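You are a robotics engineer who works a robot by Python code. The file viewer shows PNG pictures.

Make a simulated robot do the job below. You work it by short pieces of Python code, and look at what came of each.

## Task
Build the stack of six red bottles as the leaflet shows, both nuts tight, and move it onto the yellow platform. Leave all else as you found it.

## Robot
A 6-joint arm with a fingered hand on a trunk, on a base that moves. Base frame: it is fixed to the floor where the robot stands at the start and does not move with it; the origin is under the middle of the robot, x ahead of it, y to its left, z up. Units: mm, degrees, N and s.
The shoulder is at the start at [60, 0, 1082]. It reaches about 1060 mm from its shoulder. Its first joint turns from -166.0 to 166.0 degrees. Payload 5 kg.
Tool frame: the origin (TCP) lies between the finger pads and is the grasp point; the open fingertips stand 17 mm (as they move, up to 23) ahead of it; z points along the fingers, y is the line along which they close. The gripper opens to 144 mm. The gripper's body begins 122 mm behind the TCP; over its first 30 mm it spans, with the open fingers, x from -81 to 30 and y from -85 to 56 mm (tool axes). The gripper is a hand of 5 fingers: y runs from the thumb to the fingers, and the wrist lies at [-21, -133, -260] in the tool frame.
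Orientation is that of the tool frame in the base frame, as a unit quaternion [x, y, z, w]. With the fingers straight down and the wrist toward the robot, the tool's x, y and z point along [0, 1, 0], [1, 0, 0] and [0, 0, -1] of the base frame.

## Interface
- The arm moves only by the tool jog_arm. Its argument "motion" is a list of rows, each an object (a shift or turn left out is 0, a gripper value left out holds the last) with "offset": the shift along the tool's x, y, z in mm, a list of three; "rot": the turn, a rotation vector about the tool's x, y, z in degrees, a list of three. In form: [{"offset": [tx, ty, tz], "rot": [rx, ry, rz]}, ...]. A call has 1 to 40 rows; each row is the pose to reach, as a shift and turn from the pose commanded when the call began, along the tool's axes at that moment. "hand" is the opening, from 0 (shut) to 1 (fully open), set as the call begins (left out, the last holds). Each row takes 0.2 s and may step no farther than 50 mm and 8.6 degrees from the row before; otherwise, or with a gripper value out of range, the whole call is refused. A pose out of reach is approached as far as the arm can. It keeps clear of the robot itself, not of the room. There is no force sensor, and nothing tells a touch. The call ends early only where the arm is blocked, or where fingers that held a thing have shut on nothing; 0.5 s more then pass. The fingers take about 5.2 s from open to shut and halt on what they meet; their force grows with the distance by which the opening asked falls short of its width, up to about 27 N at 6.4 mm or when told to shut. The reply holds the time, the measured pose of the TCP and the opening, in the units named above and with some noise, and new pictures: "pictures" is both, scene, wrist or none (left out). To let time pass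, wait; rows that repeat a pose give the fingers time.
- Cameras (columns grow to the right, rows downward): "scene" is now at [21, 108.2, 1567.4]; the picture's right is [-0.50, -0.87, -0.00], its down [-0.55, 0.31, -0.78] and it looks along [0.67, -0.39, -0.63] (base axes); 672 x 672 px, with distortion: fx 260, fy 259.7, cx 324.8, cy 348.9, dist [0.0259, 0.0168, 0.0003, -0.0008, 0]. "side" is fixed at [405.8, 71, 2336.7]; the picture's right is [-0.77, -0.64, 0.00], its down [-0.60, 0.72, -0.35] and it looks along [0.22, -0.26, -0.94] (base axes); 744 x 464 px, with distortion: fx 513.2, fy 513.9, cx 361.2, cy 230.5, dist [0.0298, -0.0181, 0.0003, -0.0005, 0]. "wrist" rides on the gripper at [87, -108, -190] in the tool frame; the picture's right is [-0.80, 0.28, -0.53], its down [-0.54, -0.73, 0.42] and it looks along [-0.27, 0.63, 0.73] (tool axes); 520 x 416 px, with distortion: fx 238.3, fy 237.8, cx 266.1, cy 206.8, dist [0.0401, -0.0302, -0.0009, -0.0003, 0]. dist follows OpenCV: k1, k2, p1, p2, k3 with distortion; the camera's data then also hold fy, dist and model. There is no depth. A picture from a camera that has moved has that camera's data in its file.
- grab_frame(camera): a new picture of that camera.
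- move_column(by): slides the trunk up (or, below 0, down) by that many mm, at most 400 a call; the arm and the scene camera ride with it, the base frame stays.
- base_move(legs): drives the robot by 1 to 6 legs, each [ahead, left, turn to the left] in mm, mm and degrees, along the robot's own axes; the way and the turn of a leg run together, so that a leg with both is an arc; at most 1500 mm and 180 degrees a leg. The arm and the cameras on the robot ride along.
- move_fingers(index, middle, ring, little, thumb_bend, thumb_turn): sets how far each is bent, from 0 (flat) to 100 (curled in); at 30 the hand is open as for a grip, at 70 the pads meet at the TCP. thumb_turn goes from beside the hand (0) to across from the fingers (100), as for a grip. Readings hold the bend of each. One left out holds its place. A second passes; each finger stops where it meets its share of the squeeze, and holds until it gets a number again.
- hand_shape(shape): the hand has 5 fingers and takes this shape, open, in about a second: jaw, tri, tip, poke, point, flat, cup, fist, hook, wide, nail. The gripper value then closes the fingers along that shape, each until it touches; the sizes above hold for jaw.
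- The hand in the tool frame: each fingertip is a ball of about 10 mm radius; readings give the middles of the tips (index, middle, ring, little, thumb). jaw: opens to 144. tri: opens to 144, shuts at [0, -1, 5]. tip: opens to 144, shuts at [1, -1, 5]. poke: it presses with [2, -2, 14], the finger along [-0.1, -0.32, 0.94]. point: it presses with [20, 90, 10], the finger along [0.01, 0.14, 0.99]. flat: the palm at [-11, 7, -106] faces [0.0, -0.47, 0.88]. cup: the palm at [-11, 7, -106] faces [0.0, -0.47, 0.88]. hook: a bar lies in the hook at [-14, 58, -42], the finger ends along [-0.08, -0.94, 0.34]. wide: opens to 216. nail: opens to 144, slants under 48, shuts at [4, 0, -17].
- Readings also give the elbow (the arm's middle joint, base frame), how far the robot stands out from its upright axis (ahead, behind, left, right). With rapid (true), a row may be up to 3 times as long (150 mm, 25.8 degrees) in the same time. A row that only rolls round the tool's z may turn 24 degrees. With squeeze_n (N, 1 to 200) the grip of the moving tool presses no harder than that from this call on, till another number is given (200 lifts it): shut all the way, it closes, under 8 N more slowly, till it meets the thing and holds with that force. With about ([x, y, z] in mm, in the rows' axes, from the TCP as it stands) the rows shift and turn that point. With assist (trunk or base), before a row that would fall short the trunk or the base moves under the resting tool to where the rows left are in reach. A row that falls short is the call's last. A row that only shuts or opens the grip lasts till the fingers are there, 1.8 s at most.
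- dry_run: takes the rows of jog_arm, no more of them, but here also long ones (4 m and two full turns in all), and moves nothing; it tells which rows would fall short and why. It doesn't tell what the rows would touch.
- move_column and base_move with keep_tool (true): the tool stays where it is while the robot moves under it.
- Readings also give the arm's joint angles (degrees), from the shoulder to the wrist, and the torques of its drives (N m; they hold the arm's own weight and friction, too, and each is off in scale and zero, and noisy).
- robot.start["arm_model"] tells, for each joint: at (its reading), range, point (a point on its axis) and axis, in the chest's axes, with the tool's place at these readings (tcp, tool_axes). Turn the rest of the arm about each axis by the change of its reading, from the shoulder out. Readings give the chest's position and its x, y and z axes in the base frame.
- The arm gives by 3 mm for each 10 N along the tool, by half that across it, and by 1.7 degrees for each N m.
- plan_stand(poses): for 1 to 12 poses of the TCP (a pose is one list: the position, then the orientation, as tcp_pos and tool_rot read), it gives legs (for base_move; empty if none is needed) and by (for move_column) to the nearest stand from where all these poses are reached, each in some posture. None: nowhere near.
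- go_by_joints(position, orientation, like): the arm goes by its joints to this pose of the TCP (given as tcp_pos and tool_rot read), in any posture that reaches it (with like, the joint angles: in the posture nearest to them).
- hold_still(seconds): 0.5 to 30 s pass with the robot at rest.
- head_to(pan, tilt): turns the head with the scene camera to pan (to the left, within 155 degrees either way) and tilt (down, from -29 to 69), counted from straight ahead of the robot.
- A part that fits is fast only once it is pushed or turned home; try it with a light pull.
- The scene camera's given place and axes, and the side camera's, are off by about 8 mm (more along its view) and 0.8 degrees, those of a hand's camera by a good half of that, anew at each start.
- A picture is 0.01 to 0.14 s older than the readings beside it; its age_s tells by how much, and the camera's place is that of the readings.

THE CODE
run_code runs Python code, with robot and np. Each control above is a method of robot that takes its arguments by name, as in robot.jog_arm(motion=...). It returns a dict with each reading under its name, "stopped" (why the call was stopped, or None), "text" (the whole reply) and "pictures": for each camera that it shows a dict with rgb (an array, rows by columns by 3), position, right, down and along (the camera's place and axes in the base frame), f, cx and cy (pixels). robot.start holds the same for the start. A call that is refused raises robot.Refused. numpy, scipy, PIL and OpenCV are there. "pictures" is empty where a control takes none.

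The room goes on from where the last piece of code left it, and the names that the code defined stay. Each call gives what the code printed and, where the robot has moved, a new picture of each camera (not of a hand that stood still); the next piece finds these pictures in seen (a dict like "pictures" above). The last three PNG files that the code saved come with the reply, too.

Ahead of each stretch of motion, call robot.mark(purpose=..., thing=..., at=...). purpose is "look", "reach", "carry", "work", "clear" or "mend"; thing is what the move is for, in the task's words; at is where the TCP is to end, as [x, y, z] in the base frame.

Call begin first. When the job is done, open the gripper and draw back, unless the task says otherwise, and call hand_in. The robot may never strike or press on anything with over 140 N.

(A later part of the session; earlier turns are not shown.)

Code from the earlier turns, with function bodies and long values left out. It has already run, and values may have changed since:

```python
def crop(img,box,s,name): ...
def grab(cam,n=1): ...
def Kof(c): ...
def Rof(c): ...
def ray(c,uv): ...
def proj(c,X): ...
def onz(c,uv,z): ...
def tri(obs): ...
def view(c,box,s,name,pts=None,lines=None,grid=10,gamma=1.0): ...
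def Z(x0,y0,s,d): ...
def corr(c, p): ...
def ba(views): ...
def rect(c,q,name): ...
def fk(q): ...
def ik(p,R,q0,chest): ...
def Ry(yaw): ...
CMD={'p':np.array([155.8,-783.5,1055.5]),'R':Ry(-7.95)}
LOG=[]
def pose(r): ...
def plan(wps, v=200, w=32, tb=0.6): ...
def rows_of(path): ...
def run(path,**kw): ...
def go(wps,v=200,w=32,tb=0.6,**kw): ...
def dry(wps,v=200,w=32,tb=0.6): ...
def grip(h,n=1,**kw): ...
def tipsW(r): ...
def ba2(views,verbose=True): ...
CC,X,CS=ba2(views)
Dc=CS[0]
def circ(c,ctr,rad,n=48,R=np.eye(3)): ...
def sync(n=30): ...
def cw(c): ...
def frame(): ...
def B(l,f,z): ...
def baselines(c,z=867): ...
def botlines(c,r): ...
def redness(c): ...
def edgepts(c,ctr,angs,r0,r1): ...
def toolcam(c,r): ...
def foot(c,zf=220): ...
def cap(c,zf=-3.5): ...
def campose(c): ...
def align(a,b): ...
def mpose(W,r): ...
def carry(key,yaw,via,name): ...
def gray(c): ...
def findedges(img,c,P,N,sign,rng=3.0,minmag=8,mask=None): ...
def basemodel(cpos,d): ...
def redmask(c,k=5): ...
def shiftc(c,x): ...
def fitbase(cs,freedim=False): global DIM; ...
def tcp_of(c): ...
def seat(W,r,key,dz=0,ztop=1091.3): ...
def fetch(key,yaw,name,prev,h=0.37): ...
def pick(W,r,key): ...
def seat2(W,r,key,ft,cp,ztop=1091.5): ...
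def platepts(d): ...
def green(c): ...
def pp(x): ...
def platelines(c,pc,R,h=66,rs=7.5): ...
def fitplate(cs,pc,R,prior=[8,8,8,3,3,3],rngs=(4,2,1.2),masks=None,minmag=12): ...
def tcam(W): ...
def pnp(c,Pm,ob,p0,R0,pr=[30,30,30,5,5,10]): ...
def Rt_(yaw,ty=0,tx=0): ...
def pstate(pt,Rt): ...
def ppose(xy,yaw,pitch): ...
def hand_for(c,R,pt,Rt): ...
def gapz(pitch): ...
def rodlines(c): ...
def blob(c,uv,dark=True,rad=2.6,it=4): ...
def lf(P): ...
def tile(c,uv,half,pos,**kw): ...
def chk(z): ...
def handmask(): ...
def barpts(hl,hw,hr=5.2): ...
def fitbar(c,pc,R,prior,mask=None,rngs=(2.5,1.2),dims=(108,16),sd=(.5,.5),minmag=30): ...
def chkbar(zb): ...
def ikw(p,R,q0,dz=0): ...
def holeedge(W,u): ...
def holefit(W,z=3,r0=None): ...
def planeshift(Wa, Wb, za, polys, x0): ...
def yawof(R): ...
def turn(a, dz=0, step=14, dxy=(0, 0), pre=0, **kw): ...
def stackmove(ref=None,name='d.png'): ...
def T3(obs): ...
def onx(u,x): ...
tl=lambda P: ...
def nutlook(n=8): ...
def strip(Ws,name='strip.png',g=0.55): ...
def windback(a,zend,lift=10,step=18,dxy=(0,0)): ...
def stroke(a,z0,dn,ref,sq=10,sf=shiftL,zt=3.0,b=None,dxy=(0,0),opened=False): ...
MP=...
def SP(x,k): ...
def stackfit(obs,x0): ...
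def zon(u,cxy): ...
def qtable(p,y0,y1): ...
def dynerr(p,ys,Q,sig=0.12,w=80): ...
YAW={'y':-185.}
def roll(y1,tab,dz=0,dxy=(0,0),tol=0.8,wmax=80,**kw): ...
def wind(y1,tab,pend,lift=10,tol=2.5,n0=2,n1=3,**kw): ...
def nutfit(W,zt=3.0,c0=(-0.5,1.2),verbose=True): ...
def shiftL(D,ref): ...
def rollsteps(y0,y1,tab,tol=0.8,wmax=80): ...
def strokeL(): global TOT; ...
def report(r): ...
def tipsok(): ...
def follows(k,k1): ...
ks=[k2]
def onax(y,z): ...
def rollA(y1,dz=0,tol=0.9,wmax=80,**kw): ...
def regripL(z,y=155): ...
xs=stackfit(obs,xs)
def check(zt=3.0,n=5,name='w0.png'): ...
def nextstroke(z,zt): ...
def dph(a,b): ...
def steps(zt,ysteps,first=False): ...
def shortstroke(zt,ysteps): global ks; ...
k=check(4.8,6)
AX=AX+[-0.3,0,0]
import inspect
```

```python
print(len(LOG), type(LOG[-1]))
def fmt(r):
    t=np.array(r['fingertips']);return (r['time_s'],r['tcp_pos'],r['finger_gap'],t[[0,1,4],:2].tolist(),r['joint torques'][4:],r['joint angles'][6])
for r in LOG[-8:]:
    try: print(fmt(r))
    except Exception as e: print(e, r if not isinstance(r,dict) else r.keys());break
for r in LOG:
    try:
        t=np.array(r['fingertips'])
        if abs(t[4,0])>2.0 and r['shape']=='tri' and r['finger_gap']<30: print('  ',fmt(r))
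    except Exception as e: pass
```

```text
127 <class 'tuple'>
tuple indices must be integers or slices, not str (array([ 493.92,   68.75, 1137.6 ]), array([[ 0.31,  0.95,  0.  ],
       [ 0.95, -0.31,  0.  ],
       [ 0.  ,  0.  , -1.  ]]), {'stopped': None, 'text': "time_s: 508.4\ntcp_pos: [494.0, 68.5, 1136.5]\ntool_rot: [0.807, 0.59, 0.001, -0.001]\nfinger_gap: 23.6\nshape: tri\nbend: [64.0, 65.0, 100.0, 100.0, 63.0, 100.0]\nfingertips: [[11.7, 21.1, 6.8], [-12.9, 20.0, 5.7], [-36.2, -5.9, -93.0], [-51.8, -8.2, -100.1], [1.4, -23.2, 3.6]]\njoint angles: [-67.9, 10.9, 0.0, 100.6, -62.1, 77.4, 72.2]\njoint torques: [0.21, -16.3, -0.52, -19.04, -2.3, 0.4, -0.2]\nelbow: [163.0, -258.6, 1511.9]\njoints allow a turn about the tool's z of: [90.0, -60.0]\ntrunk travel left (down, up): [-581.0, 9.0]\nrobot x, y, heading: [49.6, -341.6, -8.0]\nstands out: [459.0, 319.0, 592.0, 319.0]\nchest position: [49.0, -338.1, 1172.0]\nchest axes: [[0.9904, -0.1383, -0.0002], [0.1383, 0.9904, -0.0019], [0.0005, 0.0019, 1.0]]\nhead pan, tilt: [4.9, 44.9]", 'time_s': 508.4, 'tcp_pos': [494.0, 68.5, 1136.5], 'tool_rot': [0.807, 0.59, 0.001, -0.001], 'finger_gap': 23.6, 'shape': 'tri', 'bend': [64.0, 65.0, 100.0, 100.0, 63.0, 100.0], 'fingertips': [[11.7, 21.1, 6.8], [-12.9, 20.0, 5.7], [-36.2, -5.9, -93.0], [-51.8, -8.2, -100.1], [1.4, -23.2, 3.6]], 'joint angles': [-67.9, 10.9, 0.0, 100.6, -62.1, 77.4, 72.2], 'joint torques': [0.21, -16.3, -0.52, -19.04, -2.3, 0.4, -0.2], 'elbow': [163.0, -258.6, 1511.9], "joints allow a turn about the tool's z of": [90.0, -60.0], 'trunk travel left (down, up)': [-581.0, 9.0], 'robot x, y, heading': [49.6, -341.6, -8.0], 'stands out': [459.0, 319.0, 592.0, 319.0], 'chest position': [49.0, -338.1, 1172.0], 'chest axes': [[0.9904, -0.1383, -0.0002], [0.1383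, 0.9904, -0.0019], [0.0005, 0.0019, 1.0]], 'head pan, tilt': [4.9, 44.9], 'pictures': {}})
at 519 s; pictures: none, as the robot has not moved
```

```python
for p,R,r in LOG:
    t=np.array(r['fingertips'])
    if r['shape']=='tri' and r['finger_gap']<30: 
        Rm=pose(r)[1]
        from scipy.spatial.transform import Rotation as Rot
        print(round(yawof(R)),np.round(np.degrees(Rot.from_matrix(R.T@Rm).as_rotvec()),2),fmt(r))
```

```text
-89.1, 1137.3], 19.0, [[11.9, 18.4], [-11.6, 20.3], [0.1, -22.2]], [1.25, 2.56, -0.13], 160.2)
45 [-0.15 -0.06  0.03] (338.8, [522.6, -89.0, 1138.0], 20.7, [[12.1, 19.1], [-13.7, 21.4], [-0.1, -22.6]], [0.65, -1.96, -0.08], -46.6)
175 [-0.46  0.67  0.35] (342.8, [521.3, -87.9, 1136.4], 14.0, [[11.5, 16.5], [-14.1, 11.6], [0.4, -7.7]], [-0.19, 1.31, -0.09], 160.2)
10 [ 0.18 -0.15  0.34] (351.9, [522.8, -115.5, 1135.8], 19.6, [[12.6, 19.3], [-12.2, 19.5], [0.1, -25.1]], [-0.94, -1.96, -0.07], 30.5)
-3 [-0.49 -0.15 -0.08] (353.0, [523.0, -112.4, 1135.7], 19.3, [[12.8, 17.0], [-11.7, 20.9], [-3.9, -25.2]], [-2.19, -1.22, -0.09], 50.5)
-3 [-0.49 -0.15 -0.25] (353.9, [523.2, -112.2, 1135.7], 18.0, [[12.1, 16.0], [-12.9, 20.1], [-3.1, -23.4]], [-2.22, -1.04, -0.08], 50.7)
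-11 [-0.79  0.24 -0.86] (355.0, [523.3, -111.6, 1134.8], 18.4, [[11.6, 14.8], [-12.7, 22.1], [-3.8, -23.5]], [-2.06, -0.08, 0.02], 59.5)
55 [0.14 0.07 0.28] (365.6, [747.8, -561.5, 868.1], 20.4, [[12.5, 20.8], [-12.0, 19.5], [0.9, -22.8]], [1.71, 1.41, -0.18], -129.1)
106 [ 0.02 -0.11 -0.1 ] (369.2, [559.1, -285.2, 934.5], 20.3, [[12.5, 20.8], [-12.6, 18.9], [0.9, -22.8]], [1.51, 2.54, -0.15], -157.5)
155 [-0.06  0.1   0.16] (373.6, [512.4, 73.4, 1185.5], 19.1, [[11.1, 20.6], [-12.2, 18.1], [1.5, -22.9]], [2.11, 2.64, -0.15], -163.7)
155 [-0.16  0.04  0.32] (375.9, [513.2, 74.6, 1152.2], 20.8, [[11.1, 20.6], [-12.2, 18.1], [0.0, -22.7]], [1.88, 2.83, -0.06], -162.3)
155 [-0.06  0.1   0.32] (377.3, [512.0, 74.1, 1142.4], 20.8, [[11.9, 19.4], [-12.2, 18.1], [0.0, -22.7]], [1.69, 2.81, 0.06], -161.8)
-40 [-0.16 -0.2   0.2 ] (382.7, [511.4, 73.2, 1140.4], 22.2, [[12.6, 21.2], [-11.3, 18.0], [0.0, -22.7]], [-1.7, -0.83, -0.1], 78.1)
155 [-0.03  0.25  0.07] (389.6, [512.6, 75.0, 1138.0], 22.5, [[11.9, 21.5], [-12.0, 20.1], [0.4, -24.3]], [1.85, 2.48, -0.04], -162.0)
-40 [-0.35  0.21  0.05] (394.4, [512.8, 74.3, 1136.9], 22.5, [[12.0, 20.0], [-12.8, 19.9], [0.4, -24.3]], [-2.88, -0.62, -0.05], 78.9)
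155 [0.19 0.12 0.16] (402.4, [513.5, 73.4, 1137.5], 22.5, [[12.0, 20.1], [-12.6, 21.9], [0.4, -24.7]], [2.65, 3.52, -0.04], -161.7)
-40 [-0.01 -0.26 -0.05] (407.9, [512.7, 74.8, 1136.6], 20.9, [[13.1, 19.4], [-12.6, 21.9], [1.5, -22.7]], [-3.01, -1.22, 0.0], 78.4)
155 [0.17 0.38 0.16] (415.9, [513.5, 74.2, 1137.9], 21.3, [[12.2, 19.8], [-12.3, 19.7], [-0.9, -23.4]], [2.57, 3.55, 0.01], -161.6)
30 [0. 0. 0.] (419.5, [512.9, 73.8, 1138.6], 6.5, [[11.0, 7.6], [-12.1, 9.8], [-1.9, -4.6]], [-0.13, -2.38, 0.04], 22.0)
30 [-0.06 -0.1   0.  ] (423.5, [550.4, 74.7, 1161.5], 0.0, [[13.3, 6.2], [-12.0, 4.9], [0.5, -9.1]], [-0.64, -2.67, -0.04], 14.2)
155 [ 0.16 -0.04 -0.09] (429.2, [512.7, 73.3, 1137.3], 24.0, [[11.0, 21.0], [-13.1, 19.0], [-0.4, -21.6]], [2.44, 3.47, -0.03], -161.9)
141 [ 0.    0.   -0.08] (430.4, [512.4, 73.5, 1137.5], 23.8, [[11.0, 21.0], [-13.0, 19.9], [-0.5, -21.9]], [2.73, 2.18, -0.19], -146.1)
96 [ 0.01 -0.11 -0.31] (432.5, [512.0, 72.7, 1137.7], 23.8, [[11.8, 21.4], [-13.0, 19.9], [-0.5, -21.9]], [1.93, -0.53, -0.26], -99.6)
51 [-0.58  0.08 -0.1 ] (434.2, [511.8, 72.9, 1137.6], 23.8, [[12.4, 21.0], [-13.3, 18.6], [-0.5, -21.9]], [0.57, -3.97, 0.02], -26.4)
6 [-0.43  0.55  0.16] (436.1, [511.1, 73.1, 1138.8], 23.8, [[12.4, 21.0], [-13.3, 18.6], [-0.5, -21.9]], [-2.3, -2.7, 0.05], 56.0)
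-40 [-0.14  0.57 -0.41] (437.7, [511.0, 73.6, 1138.3], 24.2, [[12.4, 21.0], [-13.3, 18.6], [-1.0, -22.9]], [-3.69, -1.32, 0.05], 79.4)
155 [-0.19 -0.12 -0.09] (444.5, [514.0, 72.1, 1136.4], 26.1, [[11.5, 20.7], [-13.3, 21.7], [0.7, -20.6]], [1.68, 2.28, -0.06], -162.4)
-40 [-0.35  0.47 -0.05] (449.6, [514.2, 75.4, 1138.6], 15.1, [[11.0, 13.4], [-13.7, 12.7], [5.6, -9.3]], [-1.76, 0.74, -0.34], 79.3)
58 [-0.17 -0.19 -0.06] (458.2, [494.3, 66.2, 1139.2], 26.0, [[11.8, 20.2], [-11.7, 22.7], [-0.2, -22.5]], [0.68, -2.33, -0.04], -40.1)
24 [-0.35  0.09 -0.08] (459.9, [494.3, 68.2, 1139.8], 23.2, [[11.7, 18.8], [-11.8, 21.8], [-0.3, -21.2]], [-1.18, -2.12, -0.28], 35.3)
-10 [-0.47  0.2  -0.18] (461.5, [494.1, 68.5, 1139.6], 24.6, [[12.0, 20.9], [-11.8, 21.8], [-0.6, -22.6]], [-2.39, 0.19, -0.27], 68.4)
-38 [-0.25  0.52  0.15] (462.7, [495.3, 68.7, 1139.1], 24.6, [[12.0, 20.0], [-11.6, 21.2], [-0.6, -22.6]], [-2.91, 0.38, -0.21], 80.2)
58 [ 0.08 -0.14  0.16] (468.2, [493.5, 66.4, 1136.1], 24.0, [[11.5, 18.6], [-11.6, 21.6], [0.9, -22.8]], [0.87, -2.77, -0.04], -39.4)
39 [-0.16  0.2  -0.18] (469.4, [493.4, 66.8, 1136.6], 23.3, [[12.2, 19.7], [-12.8, 21.1], [-0.1, -23.1]], [-0.58, -3.45, 0.0], 4.8)
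20 [-0.25  0.04 -0.11] (470.6, [493.6, 66.9, 1136.6], 23.4, [[11.9, 19.4], [-12.1, 20.9], [-0.1, -23.1]], [-1.79, -2.16, -0.12], 41.0)
1 [-0.16  0.16 -0.3 ] (471.9, [495.0, 68.9, 1136.9], 22.8, [[12.1, 19.4], [-12.1, 20.9], [0.6, -22.4]], [-2.49, -1.1, -0.13], 60.8)
-18 [-0.27  0.37 -0.18] (473.0, [495.0, 69.1, 1136.5], 23.1, [[12.1, 19.4], [-12.1, 20.9], [0.0, -22.7]], [-2.96, -0.39, -0.16], 72.9)
-38 [-0.2   0.41  0.05] (474.0, [494.0, 69.0, 1137.3], 23.1, [[12.1, 19.4], [-12.1, 20.9], [0.0, -22.7]], [-2.79, 0.28, -0.19], 80.2)
58 [ 0.14  0.08 -0.06] (479.6, [495.0, 67.4, 1137.3], 24.7, [[11.9, 20.4], [-12.6, 20.0], [1.1, -23.1]], [0.88, -3.09, -0.01], -39.9)
39 [ 0.05 -0.15 -0.18] (481.1, [494.5, 67.5, 1137.5], 24.3, [[11.9, 20.4], [-12.7, 20.0], [-0.2, -23.9]], [-0.37, -3.14, -0.11], 5.4)
20 [-0.31  0.36 -0.2 ] (482.3, [494.6, 67.0, 1137.3], 24.5, [[11.9, 20.4], [-12.7, 20.0], [-0.2, -23.9]], [-1.76, -2.6, -0.07], 41.0)
1 [-0.24 -0.08 -0.13] (483.6, [494.3, 67.0, 1137.1], 24.8, [[11.9, 20.4], [-11.4, 20.4], [-0.2, -23.9]], [-2.37, -1.55, -0.07], 60.9)
-18 [-0.27  0.37 -0.18] (484.9, [494.7, 67.4, 1137.0], 25.5, [[11.9, 20.4], [-13.0, 20.4], [-0.2, -23.9]], [-3.24, -1.29, -0.03], 72.7)
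-38 [-0.25  0.26 -0.21] (486.2, [494.8, 67.4, 1137.3], 23.5, [[13.1, 20.1], [-12.1, 20.4], [-0.3, -24.1]], [-2.79, -0.49, -0.08], 80.1)
58 [-0.11  0.03 -0.06] (491.6, [493.4, 66.4, 1136.7], 26.9, [[11.8, 21.2], [-12.1, 20.0], [-0.6, -21.2]], [1.19, -3.25, 0.05], -40.3)
39 [-0.05  0.15 -0.23] (492.8, [492.1, 65.8, 1136.0], 26.6, [[11.8, 21.2], [-13.1, 20.8], [-0.6, -21.2]], [-0.22, -3.82, 0.01], 4.8)
20 [-0.4   0.42 -0.36] (493.8, [491.9, 66.2, 1136.1], 26.6, [[11.8, 21.2], [-13.1, 20.8], [-0.6, -21.2]], [-1.75, -2.44, -0.08], 41.0)
6 [-0.09  0.08 -0.32] (494.7, [493.4, 69.6, 1136.4], 26.4, [[11.8, 21.2], [-13.1, 20.8], [-0.6, -21.2]], [-2.65, -1.8, -0.07], 56.5)
-15 [-0.19  0.43 -0.3 ] (495.7, [493.2, 68.4, 1137.1], 26.2, [[11.8, 21.2], [-13.1, 20.8], [-0.6, -21.2]], [-3.31, -0.39, -0.14], 71.4)
-36 [-0.16  0.31 -0.51] (496.8, [493.3, 69.7, 1137.6], 26.2, [[11.8, 21.2], [-13.1, 20.8], [-0.6, -21.2]], [-3.19, 0.73, -0.23], 79.6)
58 [-0.09 -0.33 -0.06] (502.5, [494.4, 68.4, 1136.9], 23.6, [[12.7, 20.2], [-12.8, 19.6], [0.0, -22.2]], [0.69, -2.23, 0.04], -39.5)
39 [-0.41 -0.06 -0.07] (503.8, [494.4, 68.8, 1137.1], 23.6, [[12.4, 21.1], [-11.7, 20.3], [0.2, -23.3]], [-0.34, -2.87, -0.03], 5.6)
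20 [-0.16 -0.03 -0.11] (505.1, [493.7, 68.2, 1136.8], 23.7, [[12.4, 21.1], [-12.5, 21.0], [0.2, -23.3]], [-1.29, -2.02, -0.14], 41.0)
1 [-0.41  0.08 -0.13] (507.1, [493.6, 68.4, 1136.5], 23.7, [[13.1, 21.8], [-12.3, 19.8], [0.2, -23.3]], [-1.62, -1.4, -0.11], 61.2)
-18 [ 0.03  0.16 -0.34] (508.4, [494.0, 68.5, 1136.5], 23.6, [[11.7, 21.1], [-12.9, 20.0], [1.4, -23.2]], [-2.3, 0.4, -0.2], 72.2)
-38 [-0.31  0.11 -0.31] (509.7, [492.1, 70.2, 1138.0], 23.2, [[11.7, 21.1], [-12.9, 20.0], [0.4, -24.2]], [-2.35, 0.97, -0.27], 79.8)
58 [-0.19  0.17 -0.09] (515.3, [493.2, 68.1, 1137.3], 24.2, [[12.4, 20.8], [-13.2, 19.4], [0.5, -22.4]], [0.78, -2.78, -0.1], -40.3)
39 [-0.36  0.04 -0.43] (516.6, [493.8, 69.2, 1137.0], 24.9, [[12.3, 20.7], [-11.7, 20.6], [-0.4, -23.8]], [-0.77, -2.83, -0.14], 4.9)
20 [-0.32 -0.06 -0.36] (517.9, [493.6, 69.5, 1137.1], 24.7, [[13.7, 20.0], [-11.7, 20.6], [-2.2, -22.7]], [-1.83, -1.46, -0.07], 41.0)
1 [-0.33  0.16 -0.62] (519.3, [494.0, 69.1, 1137.6], 24.5, [[13.7, 20.0], [-13.5, 21.6], [-2.2, -22.7]], [-2.51, -0.33, -0.01], 60.9)
at 519 s; pictures: none, as the robot has not moved
```

```python
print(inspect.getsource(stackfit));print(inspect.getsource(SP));print(MP.keys());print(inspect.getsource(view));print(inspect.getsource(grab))
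D=grab('side',6);S=grab('scene',6);W=grab('wrist',6)
print(type(Dc), Dc.keys() if isinstance(Dc,dict) else '')
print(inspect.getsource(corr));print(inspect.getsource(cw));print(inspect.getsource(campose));print(CC.keys())
```

```text
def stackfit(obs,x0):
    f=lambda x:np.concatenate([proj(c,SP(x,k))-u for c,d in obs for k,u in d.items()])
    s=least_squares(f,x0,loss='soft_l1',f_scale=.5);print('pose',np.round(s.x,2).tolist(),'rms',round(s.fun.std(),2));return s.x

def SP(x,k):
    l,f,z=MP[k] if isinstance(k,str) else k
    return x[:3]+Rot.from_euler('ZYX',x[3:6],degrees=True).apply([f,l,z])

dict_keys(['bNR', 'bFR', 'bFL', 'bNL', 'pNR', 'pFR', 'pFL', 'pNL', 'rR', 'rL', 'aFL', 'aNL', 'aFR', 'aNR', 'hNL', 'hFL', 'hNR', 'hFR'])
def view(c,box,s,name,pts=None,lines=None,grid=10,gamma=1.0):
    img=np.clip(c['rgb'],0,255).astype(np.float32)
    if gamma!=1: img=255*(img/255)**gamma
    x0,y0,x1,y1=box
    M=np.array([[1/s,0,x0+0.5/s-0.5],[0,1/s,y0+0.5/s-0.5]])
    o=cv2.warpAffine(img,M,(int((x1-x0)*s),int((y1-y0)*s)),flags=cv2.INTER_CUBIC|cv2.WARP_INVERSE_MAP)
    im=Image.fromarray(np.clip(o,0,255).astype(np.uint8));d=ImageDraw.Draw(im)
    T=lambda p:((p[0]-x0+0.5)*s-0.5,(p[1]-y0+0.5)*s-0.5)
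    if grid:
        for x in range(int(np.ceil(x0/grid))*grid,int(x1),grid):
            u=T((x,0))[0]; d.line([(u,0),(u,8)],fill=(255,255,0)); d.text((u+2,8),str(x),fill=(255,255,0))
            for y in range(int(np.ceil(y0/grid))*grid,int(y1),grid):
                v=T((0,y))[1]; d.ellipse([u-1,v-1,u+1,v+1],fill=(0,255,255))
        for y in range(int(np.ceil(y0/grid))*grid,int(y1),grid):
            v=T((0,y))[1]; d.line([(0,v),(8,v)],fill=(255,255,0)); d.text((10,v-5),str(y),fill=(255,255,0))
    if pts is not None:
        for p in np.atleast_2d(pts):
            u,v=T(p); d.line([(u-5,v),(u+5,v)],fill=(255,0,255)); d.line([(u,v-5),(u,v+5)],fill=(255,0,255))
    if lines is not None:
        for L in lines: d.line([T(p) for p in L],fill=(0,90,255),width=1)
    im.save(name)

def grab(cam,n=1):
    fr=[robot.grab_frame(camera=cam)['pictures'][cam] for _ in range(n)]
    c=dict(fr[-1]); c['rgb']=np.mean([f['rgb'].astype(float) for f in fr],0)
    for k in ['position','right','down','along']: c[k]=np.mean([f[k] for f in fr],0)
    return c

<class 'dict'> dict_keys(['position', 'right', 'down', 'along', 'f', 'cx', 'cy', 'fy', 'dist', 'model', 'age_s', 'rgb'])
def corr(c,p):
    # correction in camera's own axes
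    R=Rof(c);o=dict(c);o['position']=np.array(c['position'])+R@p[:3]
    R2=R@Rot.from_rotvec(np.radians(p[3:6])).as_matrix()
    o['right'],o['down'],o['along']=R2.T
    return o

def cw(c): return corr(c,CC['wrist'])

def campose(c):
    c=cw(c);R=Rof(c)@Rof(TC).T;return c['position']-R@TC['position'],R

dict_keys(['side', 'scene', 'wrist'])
at 519 s; pictures: none, as the robot has not moved
```

```python
def outl(c,x):
    L=[]
    for ks_ in (['bNR','bFR','bFL','bNL','bNR'],['pNR','pFR','pFL','pNL','pNR'],['aNR','aFR','aFL','aNL','aNR'],['hNR','hFR','hFL','hNL','hNR']):
        L.append(proj(c,np.array([SP(x,k) for k in ks_])))
    return L
Dk=corr(D,CC['side']);Sk=corr(S,CC['scene']);Wk=cw(W)
view(Dk,(310,300,420,400),9,'a.png',lines=outl(Dk,xs))
view(Sk,(200,380,320,470),9,'b.png',lines=outl(Sk,xs))
view(Wk,(140,220,420,400),4,'c.png',lines=outl(Wk,xs))
print(MP)
```

```text
{'bNR': (-108, -59, 7), 'bFR': (-108, 59, 7), 'bFL': (108, 59, 7), 'bNL': (108, -59, 7), 'pNR': (-108, -57.2, 196), 'pFR': (-108, 57.2, 196), 'pFL': (108, 57.2, 196), 'pNL': (108, -57.2, 196), 'rR': (-94, 0, 287.6), 'rL': (94, 0, 287.6), 'aFL': (108, 16, 269.5), 'aNL': (108, -16, 269.5), 'aFR': (-108, 16, 269.5), 'aNR': (-108, -16, 269.5), 'hNL': (25, -20.5, 311), 'hFL': (25, 20.5, 311), 'hNR': (-25, -20.5, 311), 'hFR': (-25, 20.5, 311)}
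at 519 s; pictures: a.png, b.png, c.png
```

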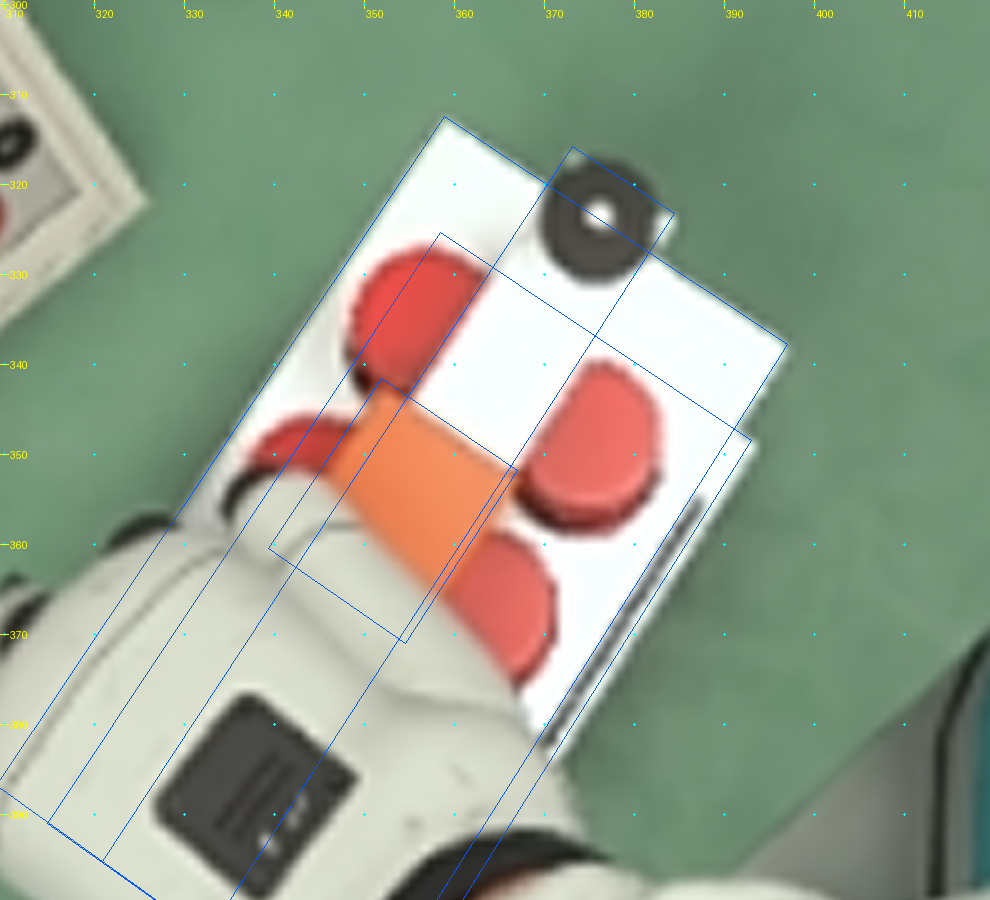

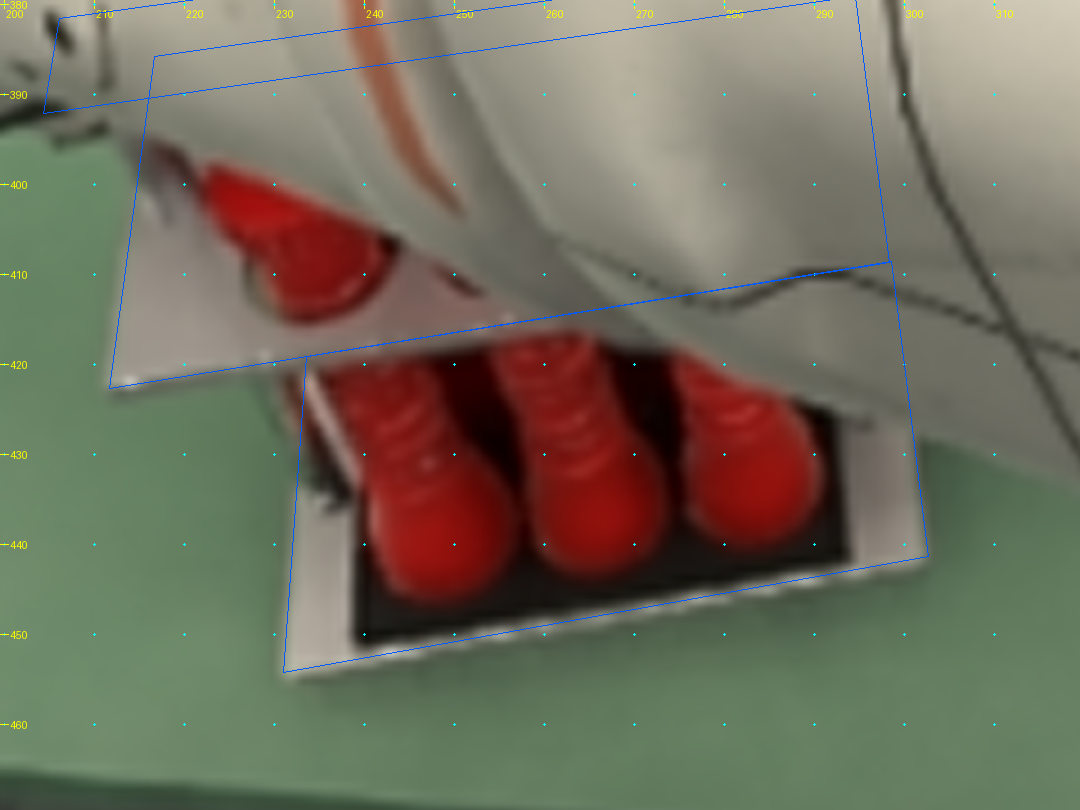

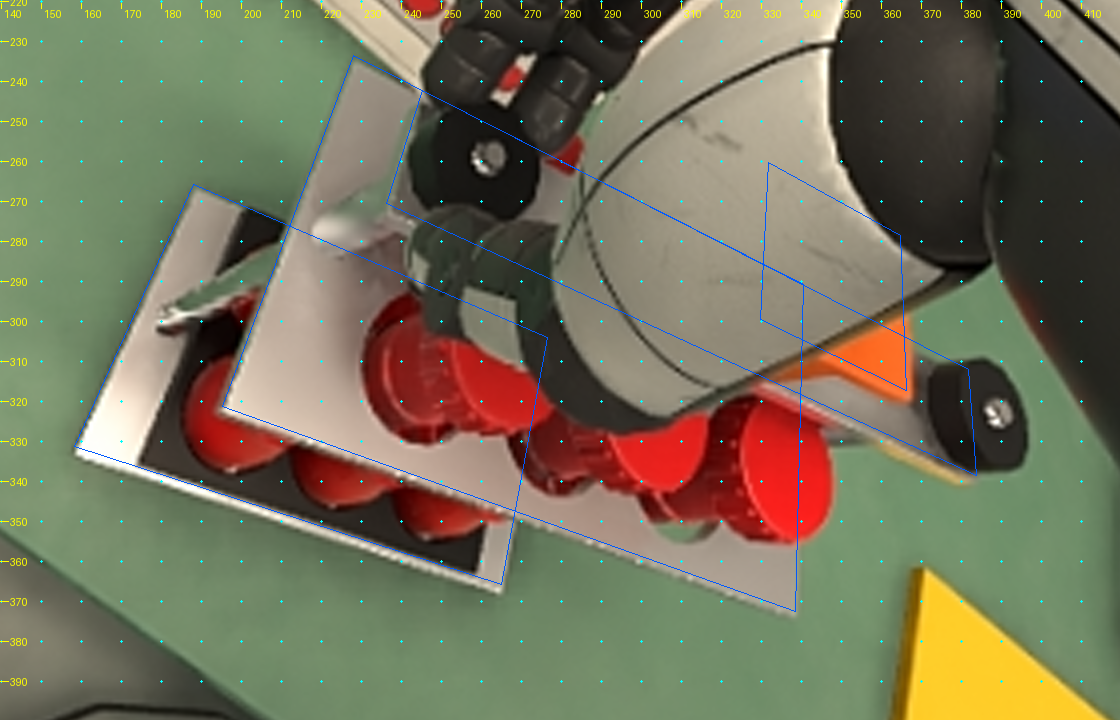

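```python
robot.mark(purpose='work',thing='left nut',at=[494,69,1138])
grip(0.0,2,squeeze_n=200);tipsok()
k=check(5.0,4,'w1.png');ks=[ks[-1],k]
p=CMD['p'].copy()
run([(p,Ry(y)) for y in (-1.7,-4.3,-7)]);YAW['y']=-7;tipsok()
k=check(5.0,4);ks.append(k);strip([k['W'] for k in ks])
```

```text
t 519.8 None err [ 0.1 -0.1 -0.1] rot [0.25, -0.4, 0.46] gap 23.6 tq [1.63, -15.65, -0.19, -22.62, -2.43, -0.77, -0.01]
   tips [[13.0, 19.9], [-12.4, 20.8], [-2.2, -22.7]]
nut ctr [-1.88  3.98] apothem 15.61 phase 8.6 med 0.22 n 107
   yaw 1 nut angle 14.7 campose [ 492.98   68.27 1135.96]
t 520.8 None err [ 0.1 -0.1  0. ] rot [0.49, -0.03, 0.84] gap 22.4 tq [2.12, -15.59, -0.35, -21.18, -2.63, 0.31, -0.06]
   tips [[13.0, 19.9], [-12.4, 20.8], [-1.0, -21.8]]
nut ctr [-1.37  4.11] apothem 15.76 phase 10.1 med 0.21 n 113
   yaw -7 nut angle 24.3 campose [ 493.85   67.86 1136.18]
at 521 s; pictures: scene, wrist, side, w1.png, w0.png, strip.png
```

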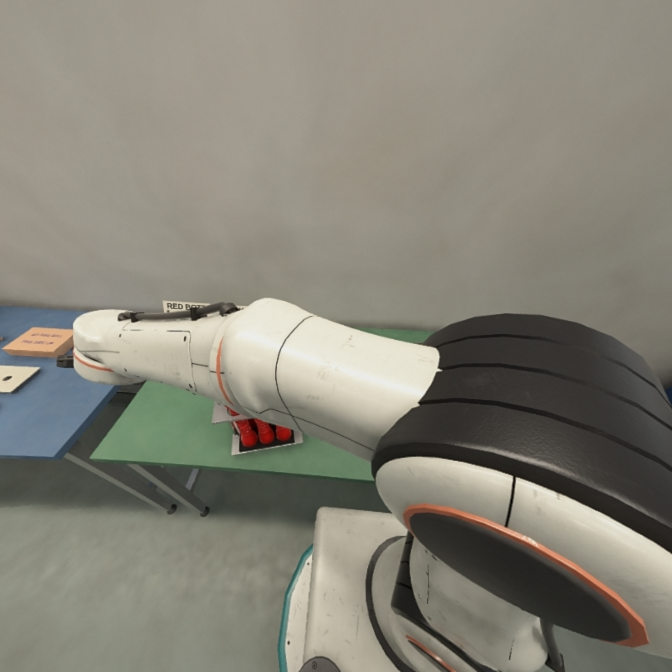

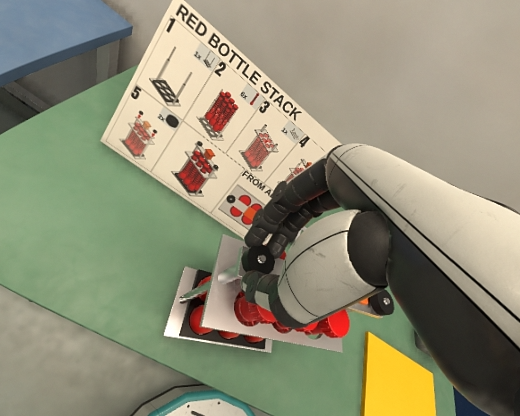

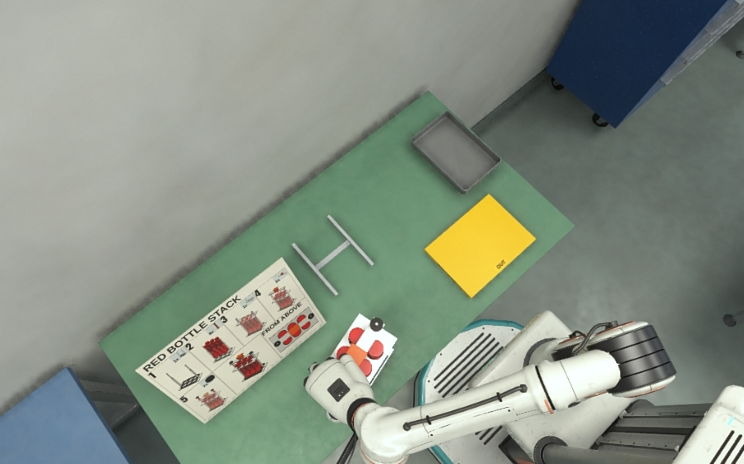

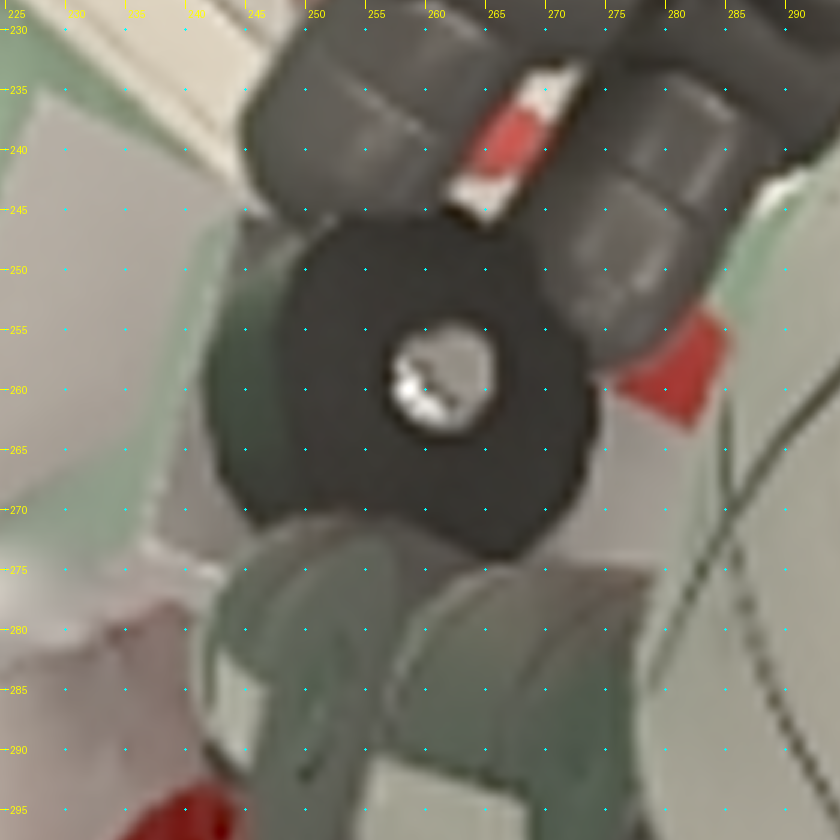

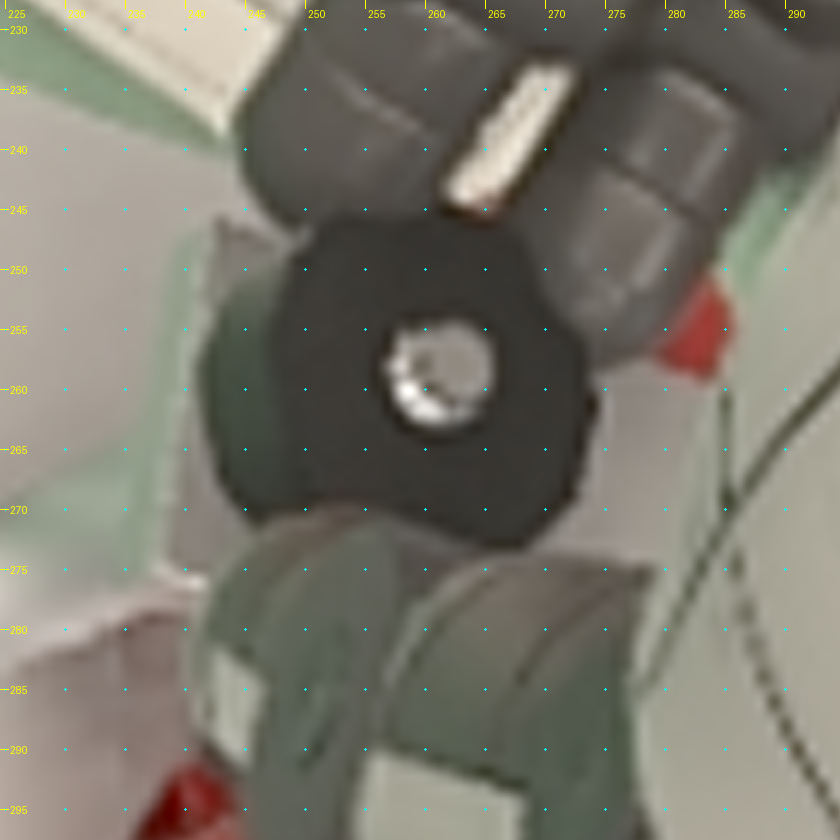

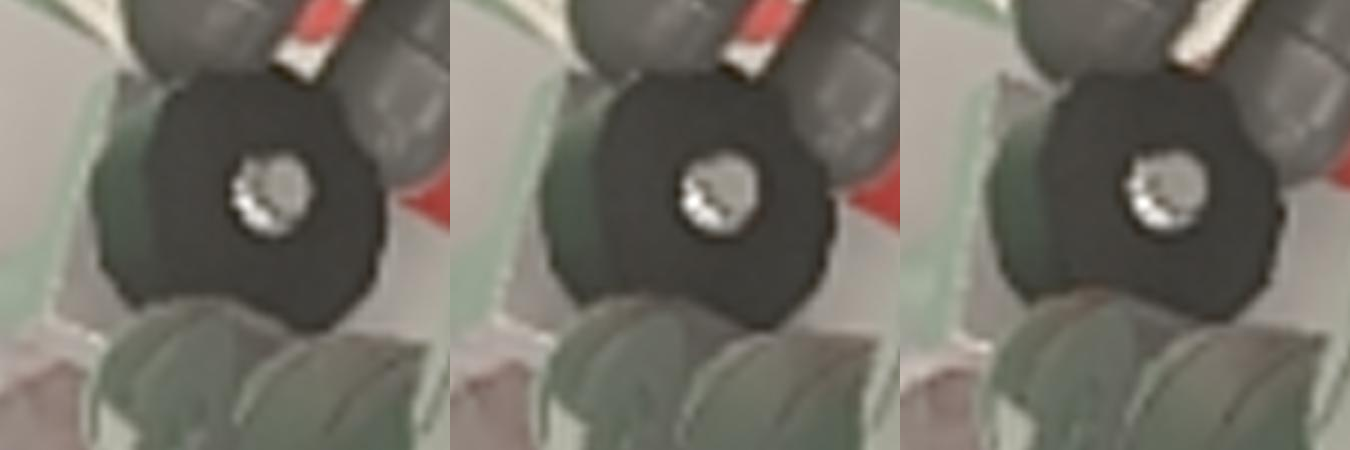

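```python
D2=grab('side',6);Dk2=corr(D2,CC['side'])
view(Dk2,(310,300,420,400),9,'a.png',lines=outl(Dk2,xs))
S2=corr(grab('scene',6),CC['scene']);view(S2,(200,380,320,470),9,'b.png',lines=outl(S2,xs))
def rodpx(D):
    g=D['rgb'].mean(2);u0,v0=376,323.5
    for it in range(6):
        vv,uu=np.mgrid[310:340,360:395];w=np.clip(g[310:340,360:395]-110,0,None)*(np.hypot(uu-u0,vv-v0)<3.6)
        u0,v0=(w*uu).sum()/w.sum(),(w*vv).sum()/w.sum()
    return np.array([u0,v0])
print(rodpx(D),rodpx(D2))
```

```text
[376.11 323.46] [376.13 323.46]
at 521 s; pictures: a.png, b.png
```

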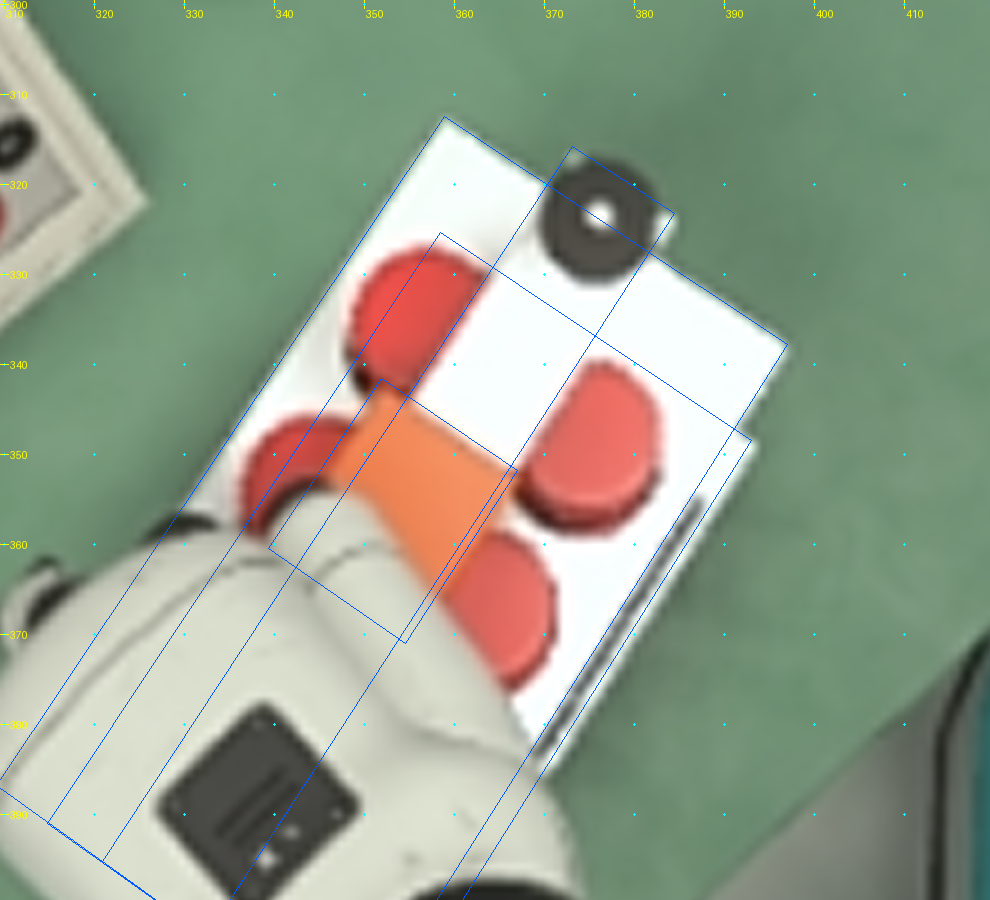

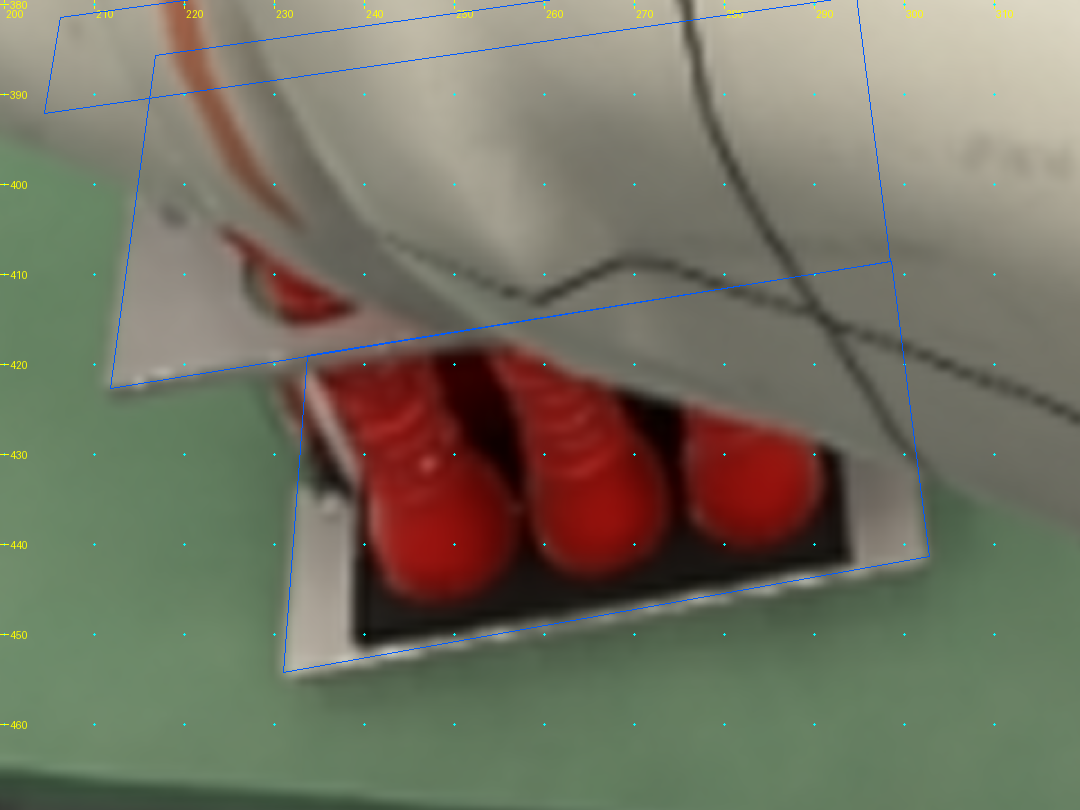

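```python
r0=rodpx(D2)
def tight(ys):
    for y in ys:
        y0=YAW['y'];p=CMD['p'].copy()
        run([(p,Ry(y0+(y-y0)*k/3)) for k in (1,2,3)]);YAW['y']=y;ok=tipsok()
        k=check(5.0,5);d=dph(k,ks[-1]);dr=rodpx(grab('side',2))-r0;print('   dph',round(d,1),'rod px',dr);ks.append(k)
        if not ok or abs(d)>4 or np.linalg.norm(dr)>1: print('STOP');return False
    return True
ks=[ks[-1]]
print(tight((-17,-27,-37)));strip([k['W'] for k in ks])
```

```text
t 521.7 None err [ 1.2 -0.8  0.6] rot [0.11, -0.34, 1.15] gap 22.4 tq [1.55, -16.58, -0.49, -18.68, -2.28, 1.42, -0.11]
   tips [[11.5, 19.5], [-12.0, 22.2], [3.0, -20.5]]
nut ctr [-3.35  2.99] apothem 15.85 phase 9.3 med 0.38 n 91
   yaw -17 nut angle 3.4 campose [ 493.41   69.6  1138.55]
   dph -0.8 rod px [ 0.44 -0.32]
STOP
False
at 522 s; pictures: scene, wrist, side, w0.png, strip.png
```

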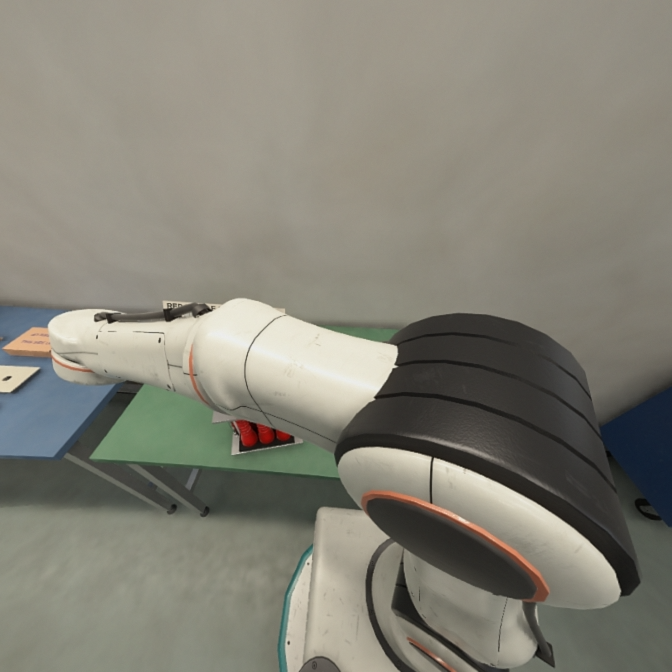

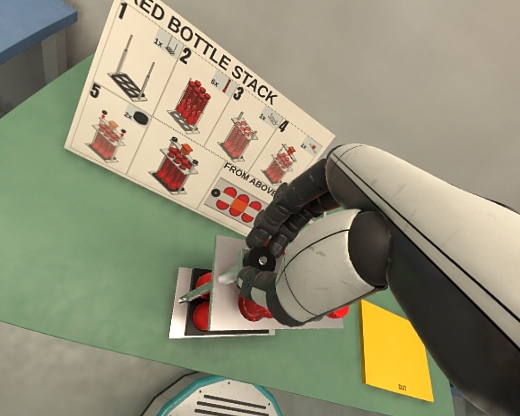

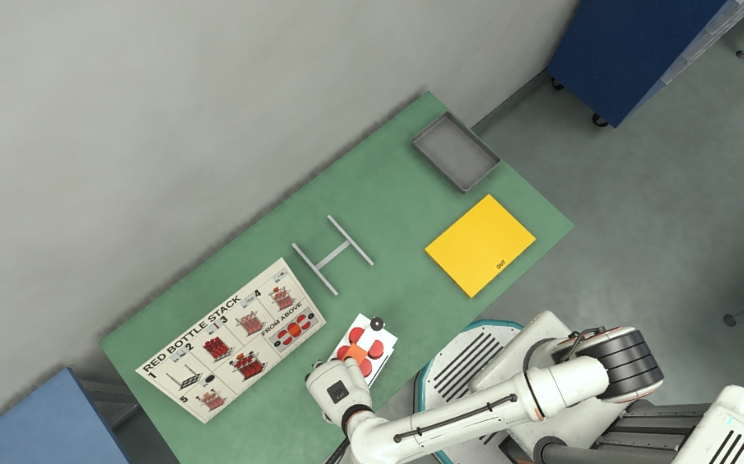

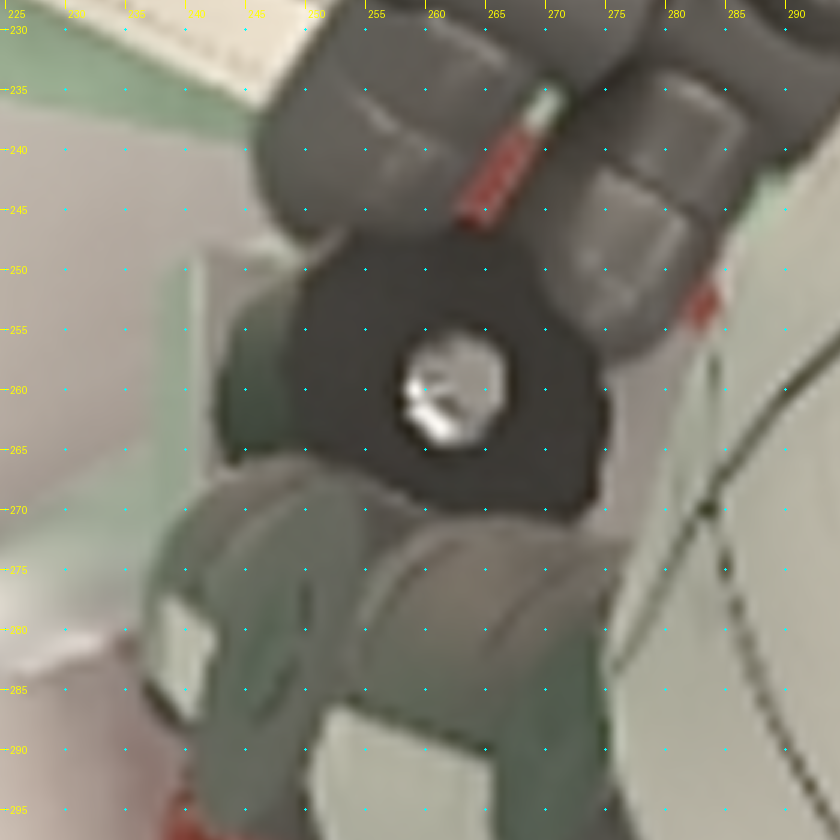

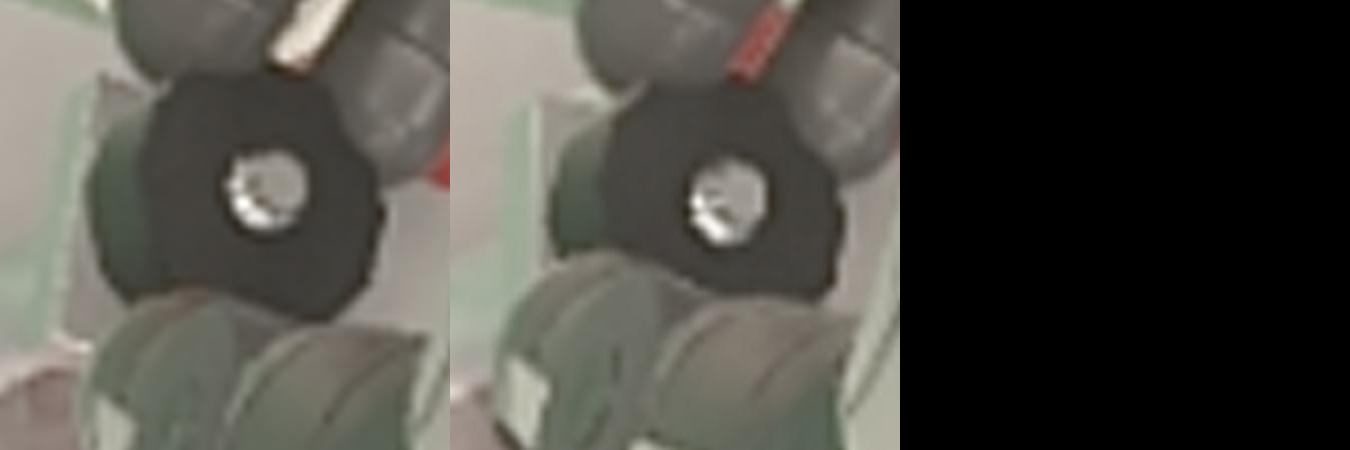

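```python
grip(0.29,1);tipsok()
k=check(5.0,8);ks.append(k);print(rodpx(grab('side',4))-r0)
strip([k['W'] for k in ks])
```

```text
t 523.2 None err [-0.4 -0.1 -0.6] rot [0.18, -0.44, 0.17] gap 43.0 tq [0.12, -16.27, -0.1, -21.27, -2.32, -0.98, -0.14]
   tips [[12.9, 30.9], [-12.4, 31.2], [-0.1, -32.2]]
nut ctr [0.13 4.13] apothem 15.69 phase 3.0 med 0.11 n 109
   yaw -17 nut angle 27.1 campose [ 492.86   67.88 1136.26]
[-0.02  0.03]
at 523 s; pictures: scene, wrist, side, w0.png, strip.png
```

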